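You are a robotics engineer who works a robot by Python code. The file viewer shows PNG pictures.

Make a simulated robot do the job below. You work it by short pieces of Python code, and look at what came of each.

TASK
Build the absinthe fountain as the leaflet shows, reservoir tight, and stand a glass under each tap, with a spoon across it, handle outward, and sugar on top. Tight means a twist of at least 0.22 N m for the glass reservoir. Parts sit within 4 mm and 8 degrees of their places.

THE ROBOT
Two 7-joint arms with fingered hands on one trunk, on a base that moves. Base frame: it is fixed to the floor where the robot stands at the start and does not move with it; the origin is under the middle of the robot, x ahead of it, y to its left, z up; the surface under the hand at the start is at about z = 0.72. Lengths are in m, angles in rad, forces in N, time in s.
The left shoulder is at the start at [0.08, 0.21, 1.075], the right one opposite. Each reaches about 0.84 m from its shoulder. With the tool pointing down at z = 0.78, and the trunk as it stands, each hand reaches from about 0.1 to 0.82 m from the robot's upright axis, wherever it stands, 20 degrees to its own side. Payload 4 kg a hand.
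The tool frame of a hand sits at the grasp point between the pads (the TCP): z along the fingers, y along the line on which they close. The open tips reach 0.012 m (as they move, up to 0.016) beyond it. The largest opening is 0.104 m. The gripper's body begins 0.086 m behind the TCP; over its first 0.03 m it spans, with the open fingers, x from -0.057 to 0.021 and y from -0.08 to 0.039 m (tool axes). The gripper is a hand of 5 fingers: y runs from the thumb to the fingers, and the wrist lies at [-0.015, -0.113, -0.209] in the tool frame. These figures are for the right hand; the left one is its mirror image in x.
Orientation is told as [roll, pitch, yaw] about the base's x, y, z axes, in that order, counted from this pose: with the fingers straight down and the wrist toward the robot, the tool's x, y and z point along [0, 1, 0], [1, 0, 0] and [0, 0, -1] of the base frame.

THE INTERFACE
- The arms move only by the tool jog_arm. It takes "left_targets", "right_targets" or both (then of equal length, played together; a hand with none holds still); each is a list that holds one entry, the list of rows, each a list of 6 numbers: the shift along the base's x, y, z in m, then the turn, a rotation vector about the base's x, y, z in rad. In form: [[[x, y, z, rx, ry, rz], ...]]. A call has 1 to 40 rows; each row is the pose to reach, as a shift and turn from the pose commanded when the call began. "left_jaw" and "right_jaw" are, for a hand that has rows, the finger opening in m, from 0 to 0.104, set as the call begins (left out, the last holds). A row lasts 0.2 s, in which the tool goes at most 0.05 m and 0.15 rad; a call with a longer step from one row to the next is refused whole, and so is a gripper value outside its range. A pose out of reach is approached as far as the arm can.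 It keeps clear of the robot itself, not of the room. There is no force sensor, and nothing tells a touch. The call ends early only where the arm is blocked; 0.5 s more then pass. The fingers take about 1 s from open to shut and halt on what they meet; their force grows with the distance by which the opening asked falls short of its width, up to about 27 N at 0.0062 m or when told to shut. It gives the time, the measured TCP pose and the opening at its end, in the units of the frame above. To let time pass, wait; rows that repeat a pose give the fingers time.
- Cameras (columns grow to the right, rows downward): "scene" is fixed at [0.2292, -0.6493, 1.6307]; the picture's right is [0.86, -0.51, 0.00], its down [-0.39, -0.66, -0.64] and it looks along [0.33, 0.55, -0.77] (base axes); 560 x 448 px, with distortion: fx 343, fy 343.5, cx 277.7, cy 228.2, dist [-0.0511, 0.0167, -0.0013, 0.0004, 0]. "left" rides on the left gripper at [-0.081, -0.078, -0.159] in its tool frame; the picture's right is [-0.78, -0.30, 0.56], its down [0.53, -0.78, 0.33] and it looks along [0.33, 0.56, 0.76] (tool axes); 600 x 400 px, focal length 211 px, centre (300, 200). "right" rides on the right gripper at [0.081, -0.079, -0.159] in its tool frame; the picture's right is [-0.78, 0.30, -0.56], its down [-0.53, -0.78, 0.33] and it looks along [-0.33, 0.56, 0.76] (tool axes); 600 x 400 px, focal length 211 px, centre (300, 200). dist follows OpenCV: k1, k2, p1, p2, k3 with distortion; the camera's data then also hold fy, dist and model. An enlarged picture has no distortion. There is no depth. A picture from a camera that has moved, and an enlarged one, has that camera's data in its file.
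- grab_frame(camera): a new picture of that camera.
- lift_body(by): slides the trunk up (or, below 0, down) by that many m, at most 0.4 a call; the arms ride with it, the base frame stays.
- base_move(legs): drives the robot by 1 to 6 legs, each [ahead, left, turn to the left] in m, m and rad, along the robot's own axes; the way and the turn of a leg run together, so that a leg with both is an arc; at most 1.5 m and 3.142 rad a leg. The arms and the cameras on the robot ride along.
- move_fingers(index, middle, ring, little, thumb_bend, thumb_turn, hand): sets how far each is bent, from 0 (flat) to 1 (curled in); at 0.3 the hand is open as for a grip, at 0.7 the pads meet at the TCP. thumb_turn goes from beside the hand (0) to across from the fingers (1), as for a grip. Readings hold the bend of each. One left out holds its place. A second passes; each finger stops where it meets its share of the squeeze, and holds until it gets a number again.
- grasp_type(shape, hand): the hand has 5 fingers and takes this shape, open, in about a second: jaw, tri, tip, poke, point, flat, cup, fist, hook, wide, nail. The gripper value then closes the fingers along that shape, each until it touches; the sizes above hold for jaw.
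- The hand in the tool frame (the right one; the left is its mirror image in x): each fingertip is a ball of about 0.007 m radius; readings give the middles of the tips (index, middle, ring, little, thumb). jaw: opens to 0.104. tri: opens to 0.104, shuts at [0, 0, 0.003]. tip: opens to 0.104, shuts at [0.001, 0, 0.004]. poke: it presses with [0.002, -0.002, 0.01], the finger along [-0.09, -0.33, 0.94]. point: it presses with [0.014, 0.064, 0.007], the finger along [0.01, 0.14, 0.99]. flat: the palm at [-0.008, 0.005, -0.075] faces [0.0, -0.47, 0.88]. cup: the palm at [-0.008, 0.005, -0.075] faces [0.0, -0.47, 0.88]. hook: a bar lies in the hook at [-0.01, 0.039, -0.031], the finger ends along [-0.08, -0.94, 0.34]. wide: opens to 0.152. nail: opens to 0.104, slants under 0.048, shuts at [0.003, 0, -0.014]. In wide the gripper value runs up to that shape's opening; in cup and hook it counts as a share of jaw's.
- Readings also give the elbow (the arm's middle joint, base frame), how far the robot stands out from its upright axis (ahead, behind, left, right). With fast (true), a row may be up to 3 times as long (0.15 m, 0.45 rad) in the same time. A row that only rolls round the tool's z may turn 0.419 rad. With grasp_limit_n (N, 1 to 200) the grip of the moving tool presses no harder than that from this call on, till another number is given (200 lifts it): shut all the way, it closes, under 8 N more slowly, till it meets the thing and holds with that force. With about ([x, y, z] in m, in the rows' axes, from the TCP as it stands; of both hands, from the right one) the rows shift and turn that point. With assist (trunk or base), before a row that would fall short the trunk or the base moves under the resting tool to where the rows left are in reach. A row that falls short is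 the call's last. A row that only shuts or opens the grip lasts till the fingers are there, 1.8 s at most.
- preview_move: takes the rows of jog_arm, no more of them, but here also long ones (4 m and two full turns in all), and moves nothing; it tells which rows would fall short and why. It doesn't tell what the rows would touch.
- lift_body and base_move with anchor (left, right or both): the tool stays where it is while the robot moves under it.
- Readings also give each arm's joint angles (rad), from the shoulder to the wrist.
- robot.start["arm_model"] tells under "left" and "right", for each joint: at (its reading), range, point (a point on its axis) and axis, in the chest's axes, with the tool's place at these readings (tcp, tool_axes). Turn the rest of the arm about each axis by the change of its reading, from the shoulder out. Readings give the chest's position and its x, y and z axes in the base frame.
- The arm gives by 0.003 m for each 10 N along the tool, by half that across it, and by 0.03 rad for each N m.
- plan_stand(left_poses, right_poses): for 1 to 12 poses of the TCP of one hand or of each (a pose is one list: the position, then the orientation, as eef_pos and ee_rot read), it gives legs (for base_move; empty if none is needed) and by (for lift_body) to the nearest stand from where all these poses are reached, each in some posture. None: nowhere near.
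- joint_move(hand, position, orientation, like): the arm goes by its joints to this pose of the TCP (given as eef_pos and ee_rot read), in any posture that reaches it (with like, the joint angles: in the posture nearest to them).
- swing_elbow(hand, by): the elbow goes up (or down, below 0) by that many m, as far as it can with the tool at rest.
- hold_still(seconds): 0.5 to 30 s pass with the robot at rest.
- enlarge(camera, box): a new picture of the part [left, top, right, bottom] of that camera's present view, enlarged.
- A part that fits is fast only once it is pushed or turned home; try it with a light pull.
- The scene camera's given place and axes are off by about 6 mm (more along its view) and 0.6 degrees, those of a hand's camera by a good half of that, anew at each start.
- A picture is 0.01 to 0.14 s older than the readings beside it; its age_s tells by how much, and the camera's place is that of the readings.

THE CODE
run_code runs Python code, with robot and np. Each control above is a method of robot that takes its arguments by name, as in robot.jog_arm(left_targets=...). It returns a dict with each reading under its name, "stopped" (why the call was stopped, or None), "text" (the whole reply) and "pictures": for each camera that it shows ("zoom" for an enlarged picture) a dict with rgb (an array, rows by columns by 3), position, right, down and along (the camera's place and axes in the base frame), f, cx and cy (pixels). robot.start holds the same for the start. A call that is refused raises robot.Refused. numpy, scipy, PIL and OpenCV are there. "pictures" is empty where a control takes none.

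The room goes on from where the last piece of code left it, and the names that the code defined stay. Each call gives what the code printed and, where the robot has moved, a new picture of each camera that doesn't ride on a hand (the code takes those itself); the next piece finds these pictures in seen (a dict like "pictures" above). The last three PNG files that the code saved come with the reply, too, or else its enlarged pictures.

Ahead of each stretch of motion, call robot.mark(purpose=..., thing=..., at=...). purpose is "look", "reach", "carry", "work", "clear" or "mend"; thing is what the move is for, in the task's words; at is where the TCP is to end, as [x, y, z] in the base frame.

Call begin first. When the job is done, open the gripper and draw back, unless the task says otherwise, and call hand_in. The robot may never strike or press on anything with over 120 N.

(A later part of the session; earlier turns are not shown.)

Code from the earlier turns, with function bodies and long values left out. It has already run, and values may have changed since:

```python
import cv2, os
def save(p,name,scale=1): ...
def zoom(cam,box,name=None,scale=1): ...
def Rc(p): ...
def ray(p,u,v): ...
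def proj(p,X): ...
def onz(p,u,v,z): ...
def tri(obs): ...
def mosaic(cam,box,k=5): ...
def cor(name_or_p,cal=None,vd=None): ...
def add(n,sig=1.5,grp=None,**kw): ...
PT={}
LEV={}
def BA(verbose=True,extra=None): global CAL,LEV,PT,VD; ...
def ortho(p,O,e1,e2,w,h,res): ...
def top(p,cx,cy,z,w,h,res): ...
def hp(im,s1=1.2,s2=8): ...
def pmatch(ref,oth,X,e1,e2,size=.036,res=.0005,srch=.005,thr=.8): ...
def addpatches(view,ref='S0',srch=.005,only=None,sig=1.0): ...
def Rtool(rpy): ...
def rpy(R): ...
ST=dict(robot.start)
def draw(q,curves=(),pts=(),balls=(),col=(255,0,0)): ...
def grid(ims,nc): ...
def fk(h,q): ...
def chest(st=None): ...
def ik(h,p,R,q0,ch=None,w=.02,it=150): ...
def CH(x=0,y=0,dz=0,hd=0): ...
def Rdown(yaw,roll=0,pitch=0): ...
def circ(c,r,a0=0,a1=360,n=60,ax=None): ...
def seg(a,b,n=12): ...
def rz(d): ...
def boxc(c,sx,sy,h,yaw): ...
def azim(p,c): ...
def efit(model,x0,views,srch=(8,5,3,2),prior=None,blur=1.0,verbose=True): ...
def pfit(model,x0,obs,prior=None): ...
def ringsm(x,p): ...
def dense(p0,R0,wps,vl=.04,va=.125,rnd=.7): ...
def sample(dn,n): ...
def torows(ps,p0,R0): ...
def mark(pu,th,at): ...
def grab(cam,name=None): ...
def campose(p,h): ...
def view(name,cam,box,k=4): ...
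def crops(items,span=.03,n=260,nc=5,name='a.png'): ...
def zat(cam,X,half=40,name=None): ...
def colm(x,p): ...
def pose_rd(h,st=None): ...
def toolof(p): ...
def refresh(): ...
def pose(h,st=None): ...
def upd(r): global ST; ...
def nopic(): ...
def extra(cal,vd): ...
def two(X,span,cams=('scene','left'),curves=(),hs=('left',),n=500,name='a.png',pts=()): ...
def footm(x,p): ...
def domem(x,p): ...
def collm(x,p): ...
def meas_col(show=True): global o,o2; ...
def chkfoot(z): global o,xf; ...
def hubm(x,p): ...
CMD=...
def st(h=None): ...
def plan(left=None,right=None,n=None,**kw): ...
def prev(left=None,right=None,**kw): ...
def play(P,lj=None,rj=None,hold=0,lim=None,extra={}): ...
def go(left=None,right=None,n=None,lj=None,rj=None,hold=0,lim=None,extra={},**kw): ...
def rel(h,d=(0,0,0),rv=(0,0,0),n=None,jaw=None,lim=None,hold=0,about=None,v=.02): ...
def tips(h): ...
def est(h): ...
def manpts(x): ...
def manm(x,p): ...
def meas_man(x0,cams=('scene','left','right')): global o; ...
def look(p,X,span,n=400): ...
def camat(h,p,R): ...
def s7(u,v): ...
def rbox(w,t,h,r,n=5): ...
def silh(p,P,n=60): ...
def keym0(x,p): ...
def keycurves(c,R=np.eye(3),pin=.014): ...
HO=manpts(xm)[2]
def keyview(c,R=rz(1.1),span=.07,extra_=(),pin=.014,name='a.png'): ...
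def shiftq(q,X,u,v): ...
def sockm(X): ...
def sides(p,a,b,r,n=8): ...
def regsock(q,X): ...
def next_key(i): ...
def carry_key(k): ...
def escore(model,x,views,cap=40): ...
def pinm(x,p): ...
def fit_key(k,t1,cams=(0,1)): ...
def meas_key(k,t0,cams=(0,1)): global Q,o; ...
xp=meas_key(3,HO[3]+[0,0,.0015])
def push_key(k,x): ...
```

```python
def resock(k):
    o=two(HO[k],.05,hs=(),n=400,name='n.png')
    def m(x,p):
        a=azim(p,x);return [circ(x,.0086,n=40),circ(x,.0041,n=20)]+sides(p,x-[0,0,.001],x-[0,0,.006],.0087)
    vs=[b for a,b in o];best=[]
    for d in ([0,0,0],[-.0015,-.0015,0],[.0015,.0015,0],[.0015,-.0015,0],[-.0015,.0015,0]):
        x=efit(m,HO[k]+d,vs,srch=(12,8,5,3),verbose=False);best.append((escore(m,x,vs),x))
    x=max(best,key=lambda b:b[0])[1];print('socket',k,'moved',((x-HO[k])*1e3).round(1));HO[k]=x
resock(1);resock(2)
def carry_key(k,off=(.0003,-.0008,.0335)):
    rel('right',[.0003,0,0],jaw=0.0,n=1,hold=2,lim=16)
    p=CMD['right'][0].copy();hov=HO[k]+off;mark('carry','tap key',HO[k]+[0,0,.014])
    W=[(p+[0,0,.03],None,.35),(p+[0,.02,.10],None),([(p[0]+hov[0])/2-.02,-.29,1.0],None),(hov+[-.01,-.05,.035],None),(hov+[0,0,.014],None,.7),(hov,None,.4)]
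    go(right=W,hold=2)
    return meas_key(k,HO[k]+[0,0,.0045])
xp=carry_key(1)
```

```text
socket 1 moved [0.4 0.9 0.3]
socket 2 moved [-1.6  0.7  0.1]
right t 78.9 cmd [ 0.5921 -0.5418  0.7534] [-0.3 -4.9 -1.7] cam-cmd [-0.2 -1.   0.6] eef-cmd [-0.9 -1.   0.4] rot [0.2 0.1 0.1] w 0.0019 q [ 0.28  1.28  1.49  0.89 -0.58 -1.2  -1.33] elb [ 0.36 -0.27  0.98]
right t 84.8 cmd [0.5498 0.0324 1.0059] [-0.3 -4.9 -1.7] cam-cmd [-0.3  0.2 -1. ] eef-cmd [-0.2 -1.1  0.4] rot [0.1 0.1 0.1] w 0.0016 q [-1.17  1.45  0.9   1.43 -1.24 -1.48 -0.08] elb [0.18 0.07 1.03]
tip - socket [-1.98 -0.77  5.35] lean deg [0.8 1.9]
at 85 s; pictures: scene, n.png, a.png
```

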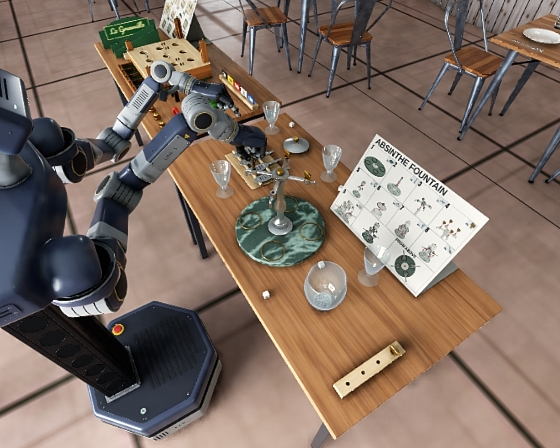

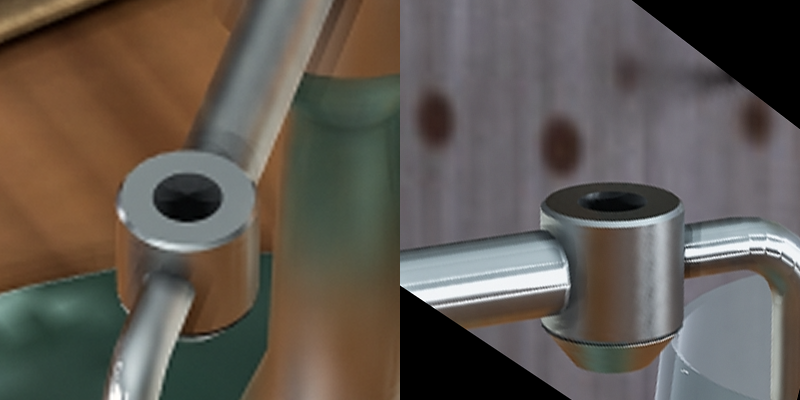

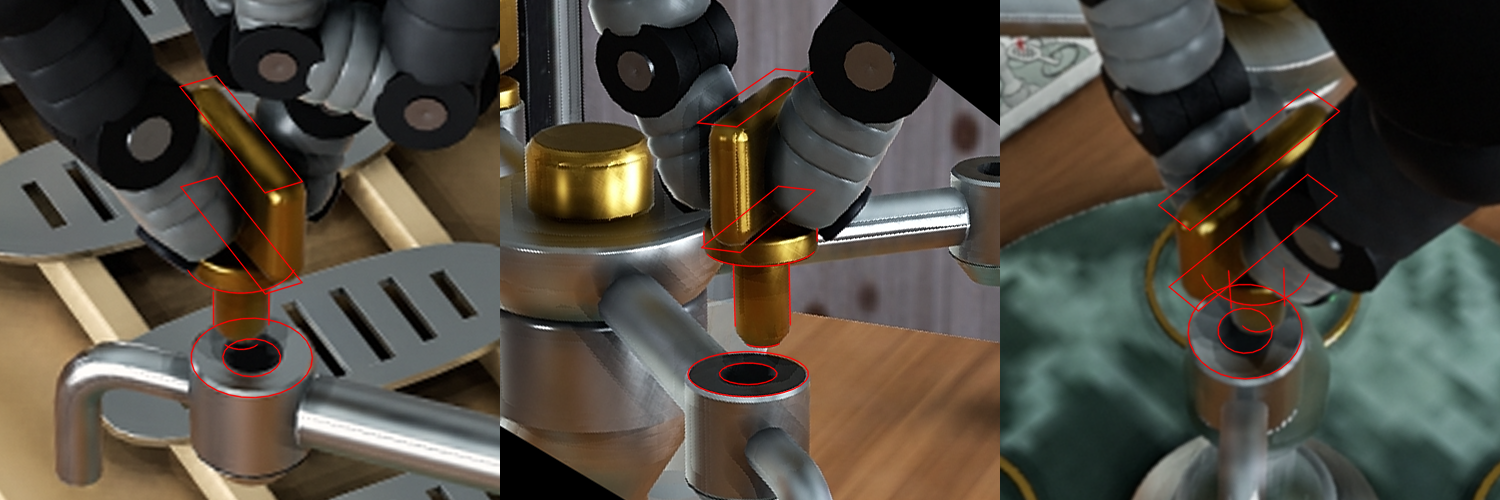

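```python
def finish_key(k,x,yaw=0):
    rel('right',HO[k]+[0,0,.0018]-x[:3],[0,0,np.radians(yaw)],about=x[:3],n=2,hold=1)
    x=meas_key(k,HO[k]+[0,0,.0015]);os.replace('a.png','b.png')
    if np.linalg.norm(x[:2]-HO[k][:2])<.0008: push_key(k,x);print('pushed')
    return x
xp=finish_key(1,xp,-3)
```

```text
right t 85.7 cmd [0.5517 0.033  1.0023] [-0.3 -4.9 -4.7] cam-cmd [-0.  -1.3  0.4] eef-cmd [-0.6 -2.8  0.8] rot [0.1 0.2 0.2] w 0.0016 q [-1.17  1.44  0.89  1.41 -1.27 -1.48 -0.02] elb [0.18 0.07 1.02]
tip - socket [ 0.06 -1.42  1.71] lean deg [0.7 0.3]
at 86 s; pictures: scene, b.png
```

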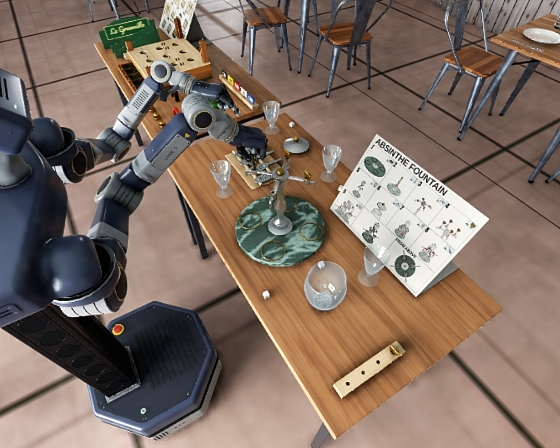

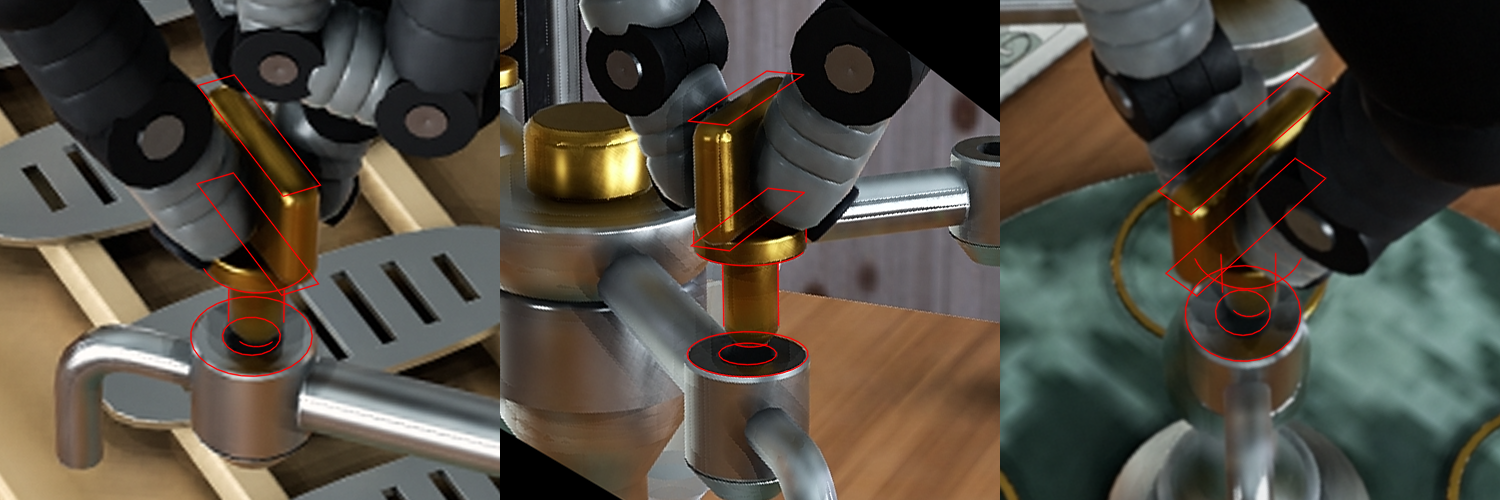

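```python
def push_key(k,x):
    d=HO[k]-x[:3];p,R=CMD['right'];s=np.r_[d[:2],0];T=d[2]-.014-.002
    ps=[(p+s,R)]+[(p+s+[0,0,T*f],R) for f in (.1,.25,.45,.7,.9,1)]
    play({'right':ps},hold=1)
    return keyview(HO[k]+[0,0,.013],rz(1),pin=0)
o=push_key(1,xp)
```

```text
right t 87.3 cmd [0.5517 0.0344 0.9846] [-0.3 -4.9 -4.7] cam-cmd [-0.4 -2.9  1. ] eef-cmd [-1.8 -2.3  2.9] rot [0.1 0.1 0.1] w 0.0016 q [-1.18  1.41  0.92  1.43 -1.26 -1.44 -0.02] elb [0.17 0.07 1.01]
at 87 s; pictures: scene, a.png
```

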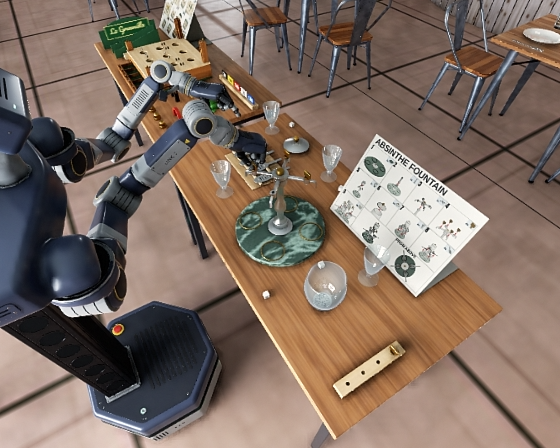

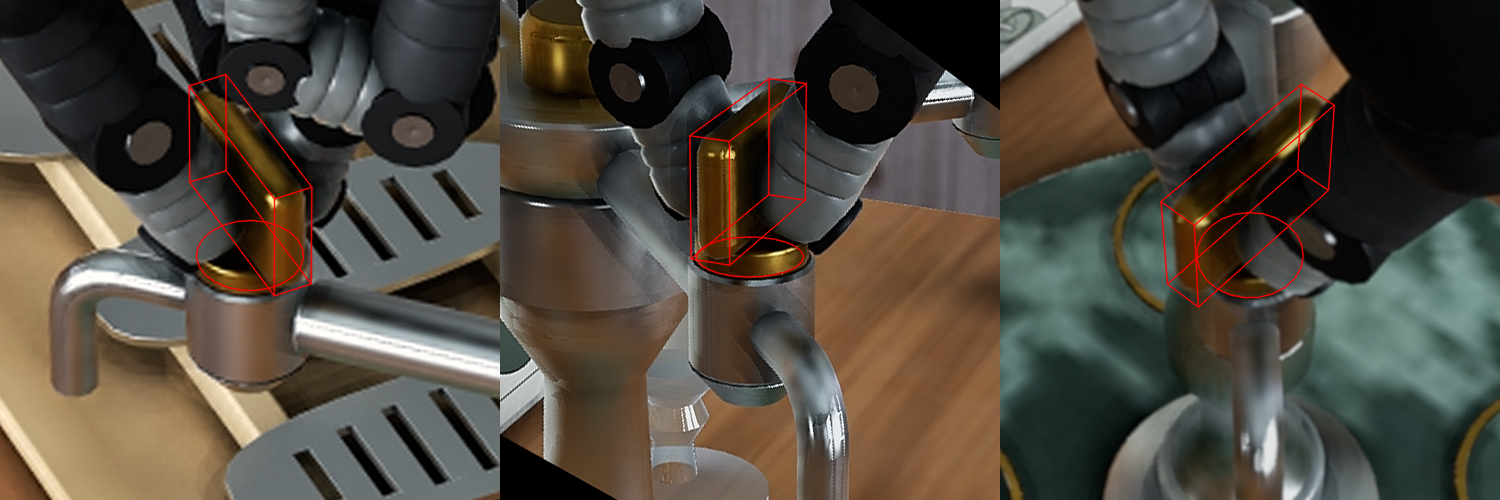

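```python
o=next_key(3)
o=two(HO[1]+[0,0,.008],.06,hs=(),curves=keycurves(HO[1]+[0,0,.013],rz(1),0),n=400)
resock(2);os.remove('n.png')
```

```text
right t 88.3 cmd [0.5517 0.0344 0.9861] [-0.3 -4.9 -4.7] cam-cmd [-1.7 -0.1 -0.2] eef-cmd [-1.6 -1.9  1.6] rot [0.  0.3 0.2] w 0.0136 q [-1.18  1.41  0.92  1.43 -1.26 -1.45 -0.01] elb [0.17 0.07 1.01]
right t 94.0 cmd [ 0.642  -0.5408  0.7534] [-0.3 -4.9 -1.7] cam-cmd [-1.5 -1.8 -0.7] eef-cmd [-1.6 -2.7  0.2] rot [-0.  -0.1  0. ] w 0.0245 q [ 0.37  1.3   1.44  0.61 -0.63 -1.05 -1.18] elb [ 0.36 -0.3   0.99]
socket 2 moved [ 0.9 -0.4 -0.1]
at 94 s; pictures: scene, b.png, a.png
```

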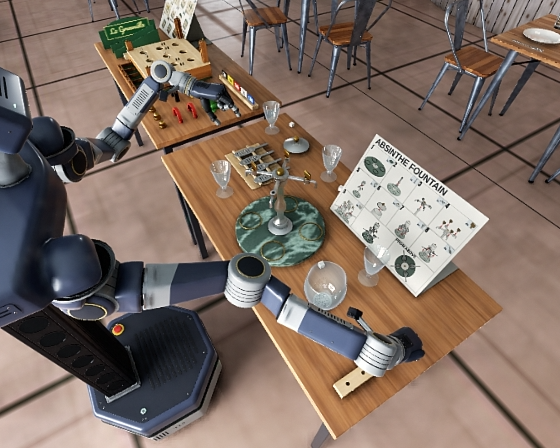

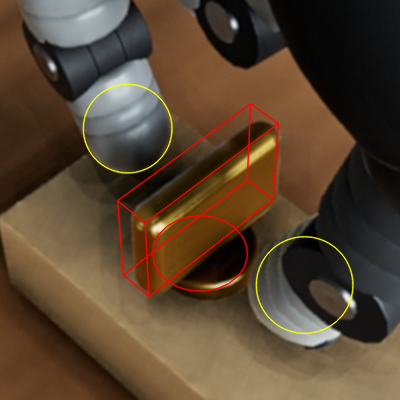

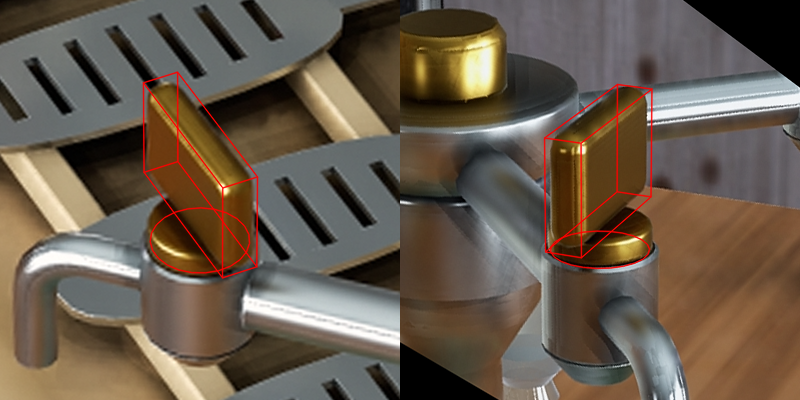

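```python
xp=carry_key(2,off=(.0015,-.0005,.0325))
```

```text
right t 96.1 cmd [ 0.6423 -0.5408  0.7534] [-0.3 -4.9 -1.7] cam-cmd [-0.4 -1.9  0.3] eef-cmd [-1.4 -1.4  1.7] rot [-0.  -0.3  0.1] w 0.0 q [ 0.37  1.3   1.44  0.61 -0.63 -1.05 -1.19] elb [ 0.36 -0.3   0.99]
right t 101.5 cmd [ 0.5511 -0.0779  1.005 ] [-0.3 -4.9 -1.7] cam-cmd [-1.6 -0.6  0.6] eef-cmd [-3.1 -1.3  1.5] rot [-0.1 -0.2  0.1] w 0.0 q [-1.04  1.48  0.96  1.65 -1.17 -1.52 -0.43] elb [0.22 0.05 1.03]
tip - socket [-4.26  0.11  4.77] lean deg [4.3 0.4]
at 101 s; pictures: scene, a.png
```

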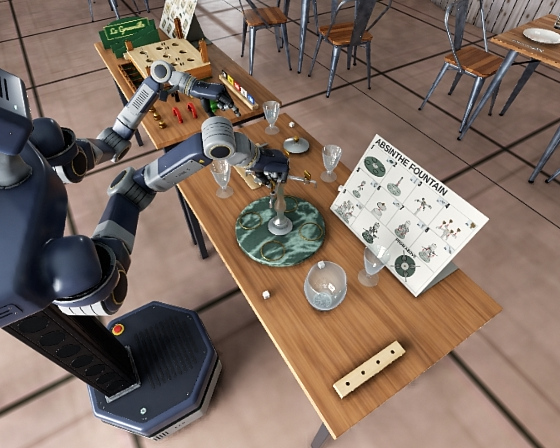

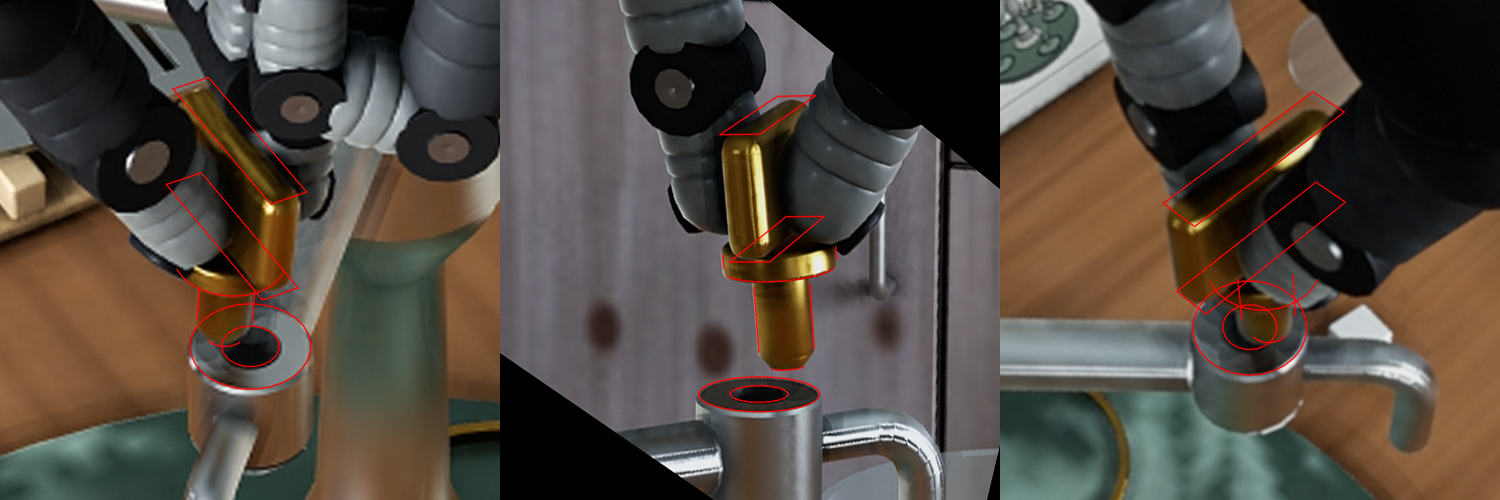

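```python
rel('right',HO[2]+[0,0,.0022]-xp[:3],[xp[4],-xp[3],0],about=xp[:3],n=3,hold=1)
xp=meas_key(2,HO[2]+[0,0,.002])
```

```text
right t 102.3 cmd [ 0.5533 -0.0783  1.0027] [ 0.3 -9.2 -1.7] cam-cmd [-0.3 -1.  -0.3] eef-cmd [-1.7 -1.5 -0.3] rot [0.1 0.3 0. ] w 0.0 q [-1.06  1.44  0.97  1.7  -1.11 -1.46 -0.44] elb [0.21 0.05 1.02]
tip - socket [ 1.02 -0.57  1.72] lean deg [ 0.4 -0.2]
at 102 s; pictures: scene, a.png
```

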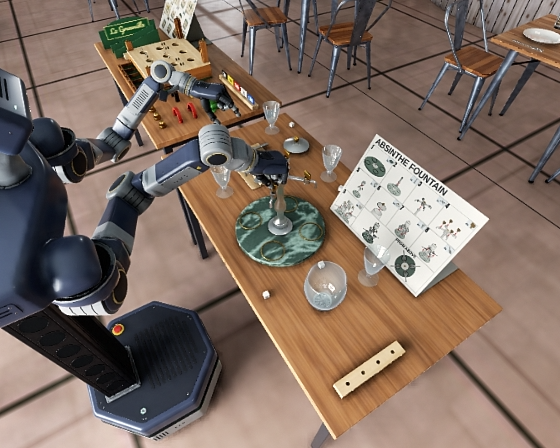

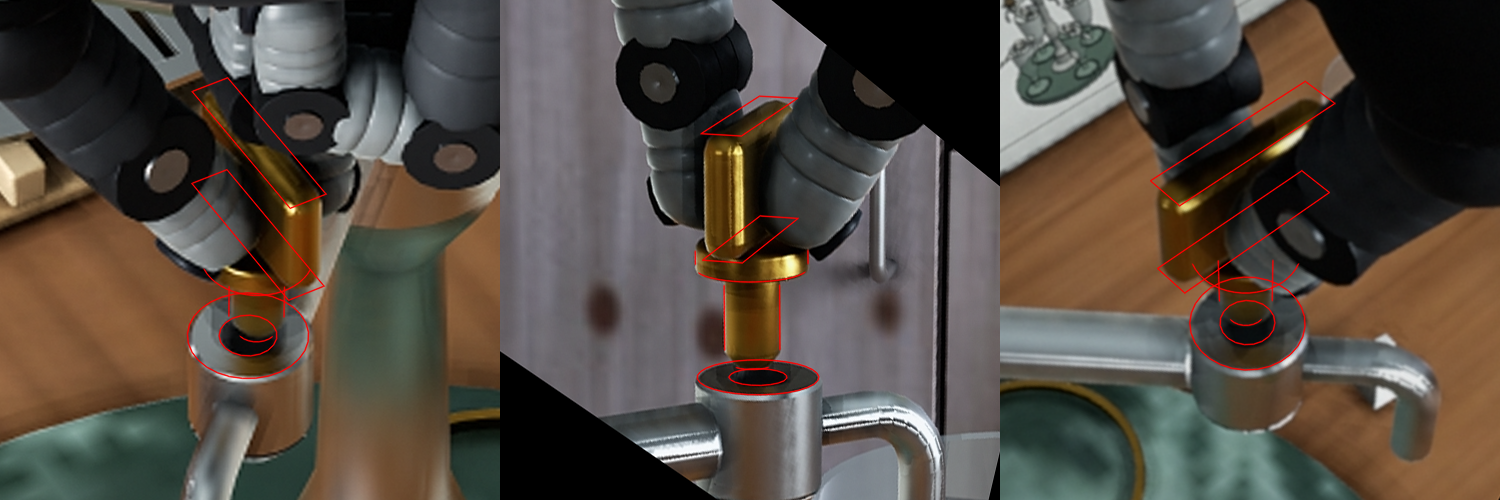

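```python
o=push_key(2,xp)
view('L3','left',[430,0,600,130],6)
qs=[look(cor(v),[.578,-.312,.78],.19,700) for v in ('S0','L2','L3')]
save(grid([q['rgb'] for q in qs[:2]],2),'b.png')
```

```text
right t 104.1 cmd [ 0.5522 -0.0777  0.985 ] [ 0.3 -9.2 -1.7] cam-cmd [-0.9 -1.5  1.8] eef-cmd [-1.1 -1.5  3.2] rot [-0.   0.3  0. ] w 0.0 q [-1.08  1.4   1.    1.73 -1.08 -1.44 -0.44] elb [0.21 0.06 1.01]
L3 cam in tool (array([-0.0813, -0.0784, -0.159 ]), array([-0.6738, -0.6728, -2.5059]))
at 104 s; pictures: scene, a.png, b.png
```

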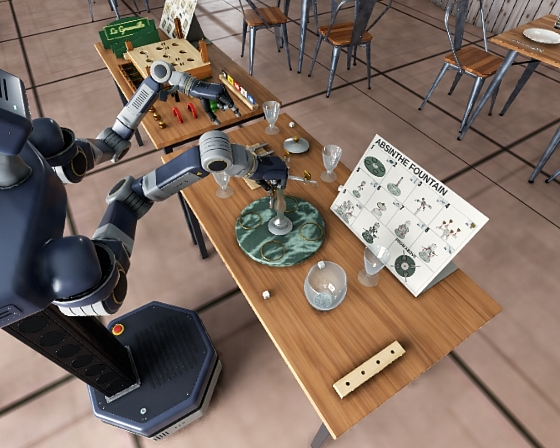

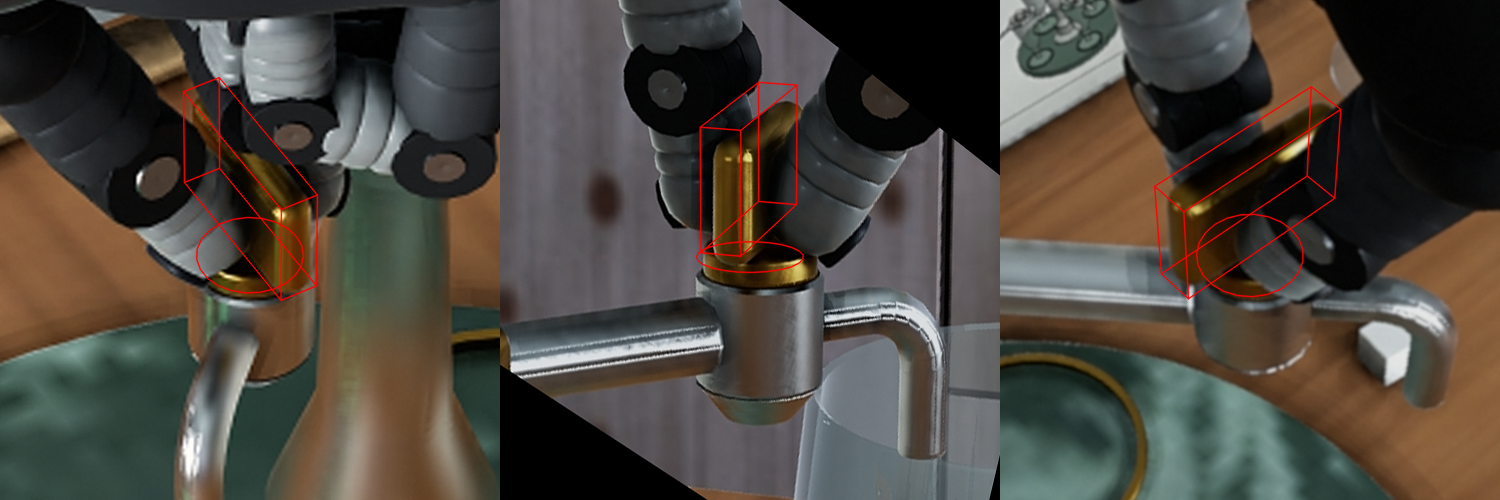

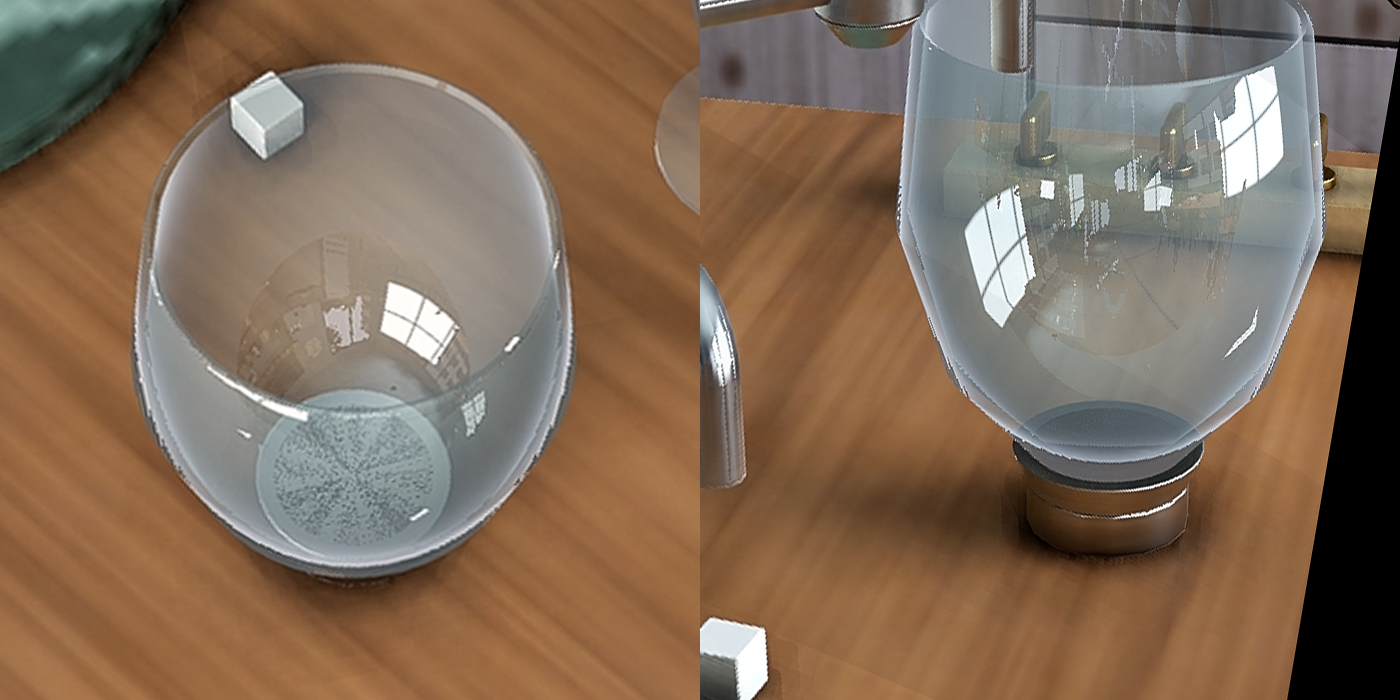

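```python
qs=[look(cor(v),[.578,-.312,.80],.2,700) for v in ('S0','L2')]
def rimm(x,p): return [circ(x[:3],x[3],n=80)]
xr=efit(rimm,[.578,-.313,.866,.052],qs,srch=(14,8,5,3))
prof=[(.022,.7185),(.022,.735),(.026,.738),(.047,.775),(.058,.815),(xr[3],xr[2])]
save(grid([draw(q,[circ([xr[0],xr[1],z],r) for r,z in prof]) for q in qs],2),'a.png')
```

```text
fit [ 0.5772 -0.3134  0.8642  0.0507] med|res| 0.17
at 104 s; pictures: a.png
```

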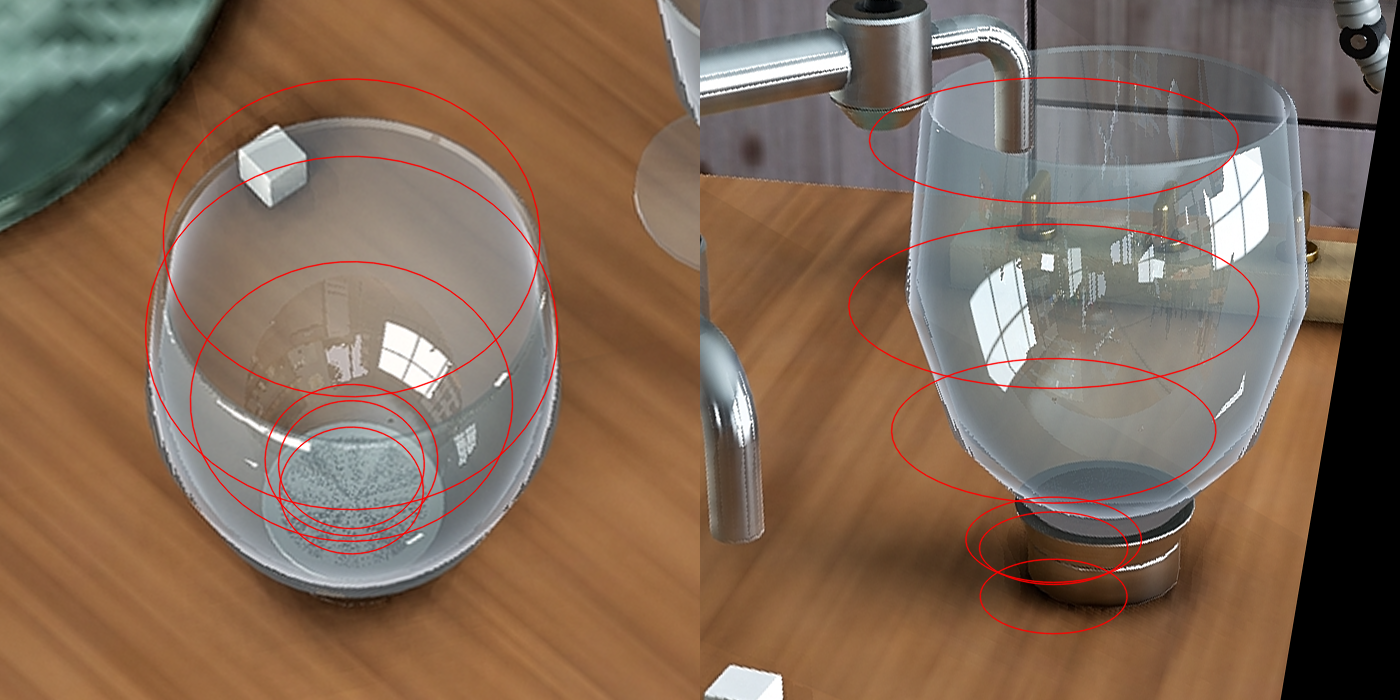

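```python
X,e=tri([(qs[0],353,278),(qs[1],410,105)]);print(X,e)
xr=efit(rimm,np.r_[X,.052],qs,srch=(8,5,3))
prof=[(.022,.7185),(.022,.735),(.026,.738),(.047,.775),(.058,.815),(xr[3],xr[2])]
save(grid([draw(q,[circ([xr[0],xr[1],z],r) for r,z in prof]) for q in qs],2),'a.png')
```

```text
[ 0.5645 -0.3264  0.87  ] [0.0003, 0.0003]
fit [ 0.5646 -0.3261  0.8711  0.0507] med|res| 0.43
at 104 s; pictures: a.png
```

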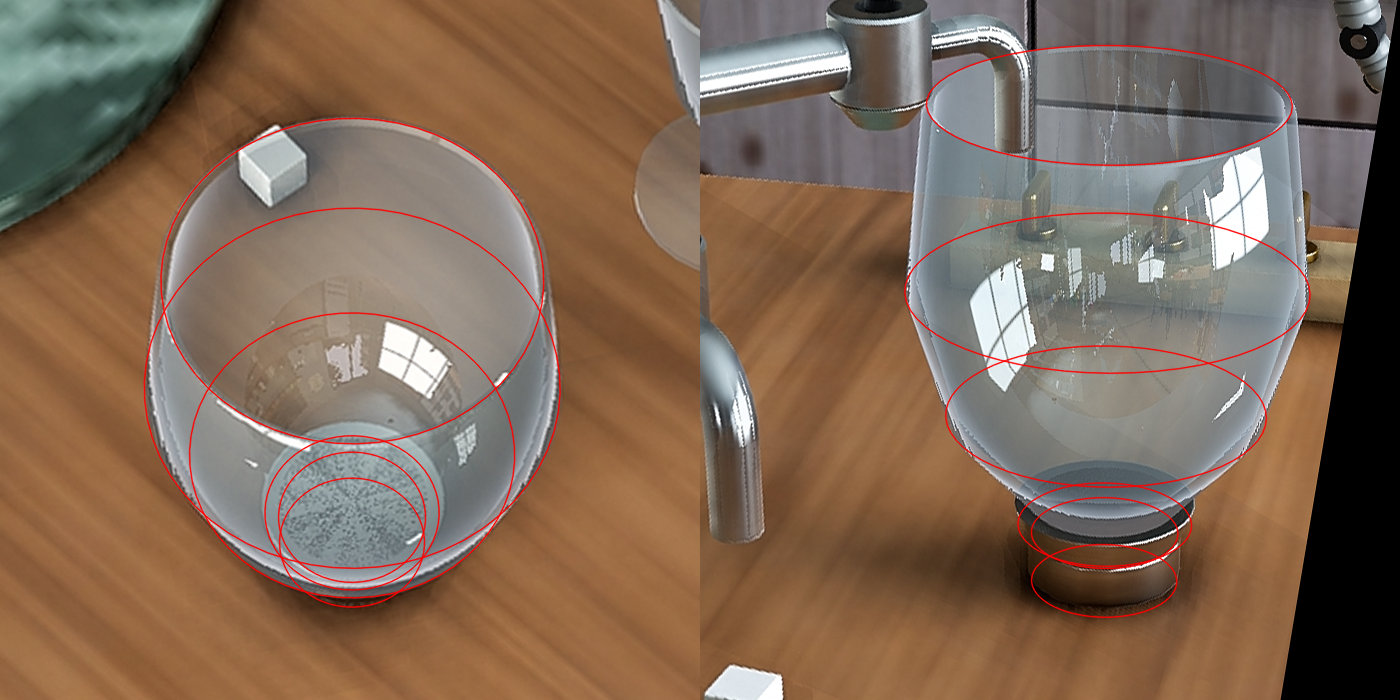

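```python
def yawrange(h,p,ch,q0,y0=0,step=10,f=Rdown):
    q,e,m,_=ik(h,p,f(y0),q0,ch);out=[]
    if e>.002: return None
    for s in (1,-1):
        qq=q.copy();y=y0
        while abs(y)<300:
            q2,e,m,pts=ik(h,p,f(y+s*step),qq,ch,it=40)
            if e>.002 or np.abs(q2-qq).max()>.7: break
            qq=q2;y+=s*step
        out.append(y)
    return out
for dx in (0,.1,.18):
  for dz in (.1,.2,.3,.39):
    print(dx,dz,'screw',yawrange('right',[.605,-.022,1.105],CH(dx,0,dz),ST['right_joint angles'],20),'pick',yawrange('right',[.565,-.326,.85],CH(dx,0,dz),ST['right_joint angles'],0))
print([l for l in ST['text'].split('\n') if 'allow' in l or 'trunk' in l or 'stands' in l])
```

```text
0 0.1 screw [100, -80] pick [110, -150]
0 0.2 screw [110, -90] pick [90, -130]
0 0.3 screw [110, -90] pick [60, -100]
0 0.39 screw [100, -80] pick [30, -70]
0.1 0.1 screw [140, -100] pick [130, -210]
0.1 0.2 screw [160, -130] pick [180, -200]
0.1 0.3 screw [190, -150] pick [130, -180]
0.1 0.39 screw [190, -140] pick [70, -120]
0.18 0.1 screw [130, -120] pick [90, -240]
0.18 0.2 screw [180, -170] pick [200, -230]
0.18 0.3 screw [170, -170] pick [190, -220]
0.18 0.39 screw [160, -170] pick [150, -70]
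["right joints allow a turn about the tool's z of: [1.92, -1.745]", 'trunk travel left (down, up): [-0.446, 0.394]', 'stands out: [0.617, 0.27, 0.501, 0.296]']
at 104 s; pictures: none, as the robot has not moved
```

```python
ZT=.7195
Sc=cor('S0')
print('legs',onz(Sc,293,835,0),onz(Sc,246,768,0))
g0={'g1':onz(Sc,619,209,ZT+.002),'g2':onz(Sc,895,437,ZT+.002),'g3':onz(Sc,1089,926,ZT+.002),'g4':onz(cor('L0'),806,808,ZT+.002)}
print(g0)
print(tri([(Sc,913,307),(cor('L0'),619,160),(cor('R0'),1102,64)]),tri([(Sc,367,385),(cor('L0'),756,712)]))
def glm(x,p):
    a=azim(p,x[:3]);return [circ([x[0],x[1],x[2]],x[3],n=60),circ([x[0],x[1],x[4]],x[5],a-120,a+120,40)]
GV={'g1':('S0','L0','L1'),'g2':('S0','L0','R0'),'g3':('S0',),'g4':('S1b','L0','R0')}
view('S1b','scene',[195,150,255,205],6)
GL={};ims=[]
for g,vs in GV.items():
    c=g0[g];qs=[look(cor(v),[c[0],c[1],.785],.16,480) for v in vs]
    x=efit(glm,[c[0],c[1],.847,.0355,ZT+.002,.031],qs,srch=(10,6,4,3),prior=[1,1,.002 if g!='g3' else .0002,.002,.001,.002]);GL[g]=x
    ims+=[draw(q,glm(x,q))[:,90:390] for q in qs]
save(grid(ims,5),'a.png')
```

```text
legs [0.4192 0.5118 0.    ] [ 0.408   0.6322 -0.    ]
{'g1': array([0.8632, 0.4884, 0.7215]), 'g2': array([0.9012, 0.1075, 0.7215]), 'g3': array([ 0.741 , -0.3247,  0.7215]), 'g4': array([0.5131, 0.2374, 0.7215])}
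(array([0.9003, 0.1088, 0.8471]), [0.0026, 0.0016, 0.0016]) (array([0.5136, 0.2362, 0.8482]), [0.0017, 0.0017])
fit [0.8621 0.4867 0.8471 0.0358 0.7221 0.0323] med|res| 0.69
fit [0.902  0.1092 0.8466 0.0361 0.7215 0.0324] med|res| 0.65
fit [ 0.7392 -0.326   0.847   0.0367  0.7225  0.0322] med|res| 0.28
fit [0.5156 0.2377 0.8463 0.0358 0.7211 0.0322] med|res| 0.32
at 104 s; pictures: a.png
```

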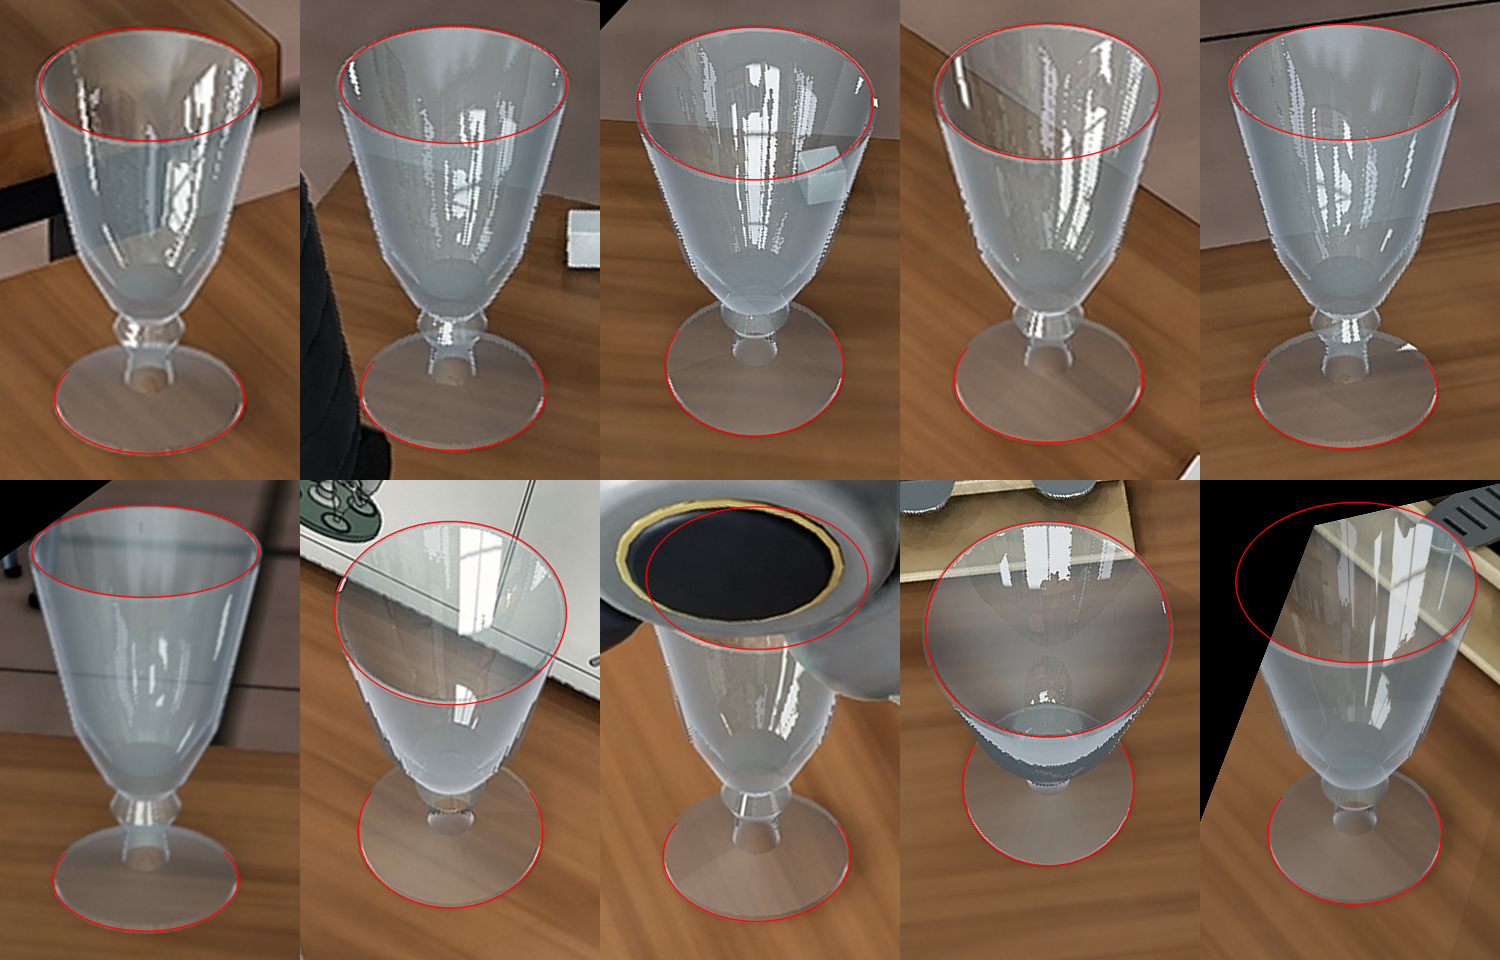

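```python
def lidm(x,p): 
    a=azim(p,x[:3]);return [circ(x[:3],x[3],a+60,a+150,20),circ(x[:3],x[3],a-150,a-60,20),circ(x[:3],x[3],a-60,a+60,30)]
qs=[look(cor(v),[.892,.331,.745],.125,450) for v in ('S0','L0','L1')]
xl=efit(lidm,[.892,.331,.731,.054],qs,srch=(14,8,5,3))
ims=[draw(q,lidm(xl,q)+[circ([xl[0],xl[1],.765],.0105),circ([xl[0],xl[1],.750],.006)],pts=[PT['knob']]) for q in qs];save(grid(ims,3),'a.png')
SG={'s1':onz(Sc,590,1010,.7275),'s2':onz(Sc,860,864,.7275),'s3':onz(Sc,716,182,.7275),'s4':onz(cor('L0'),779,221,.7275)}
SV={'s1':('S0',),'s2':('S0','L2'),'s3':('S0','L0'),'s4':('L0','R0','L2')}
def cubem(x,p): return [silh(p,rbox(x[4],x[4],x[4],.0008,3)@rz(x[3]).T+x[:3])]
ims=[];XS={}
for s,vs in SV.items():
    qs=[look(cor(v),SG[s],.04,220) for v in vs];best=[]
    for y0 in (-30,-15,0,15,30,45):
        x=efit(cubem,np.r_[SG[s],y0,.0155],qs,srch=(14,8,5,3),prior=[1,1,.0003,100,.001],verbose=False);best.append((escore(cubem,x,qs,80),x))
    XS[s]=max(best,key=lambda b:b[0])[1];print(s,XS[s]);x=XS[s]
    ims+=[draw(q,boxc(x[:3]+[0,0,x[4]/2],x[4],x[4],x[4],x[3])) for q in qs]
save(grid(ims,4),'b.png')
ZS=LEV['spoon'];save(np.hstack([top(cor(v),.71,.31,ZS,760,600,.00033) for v in ('L1','S0')]),'c.png');print(ZS)
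```

```text
fit [0.8923 0.3316 0.7324 0.0549] med|res| 0.52
s1 [ 0.4389 -0.2199  0.7275 -1.986   0.0159]
s2 [ 0.6391 -0.2169  0.7292 -6.3467  0.0159]
s3 [ 0.9569  0.4713  0.7292 17.8356  0.0159]
s4 [  0.8985   0.0253   0.7292 -67.7762   0.016 ]
0.7358530445021867
at 104 s; pictures: a.png, b.png, c.png
```

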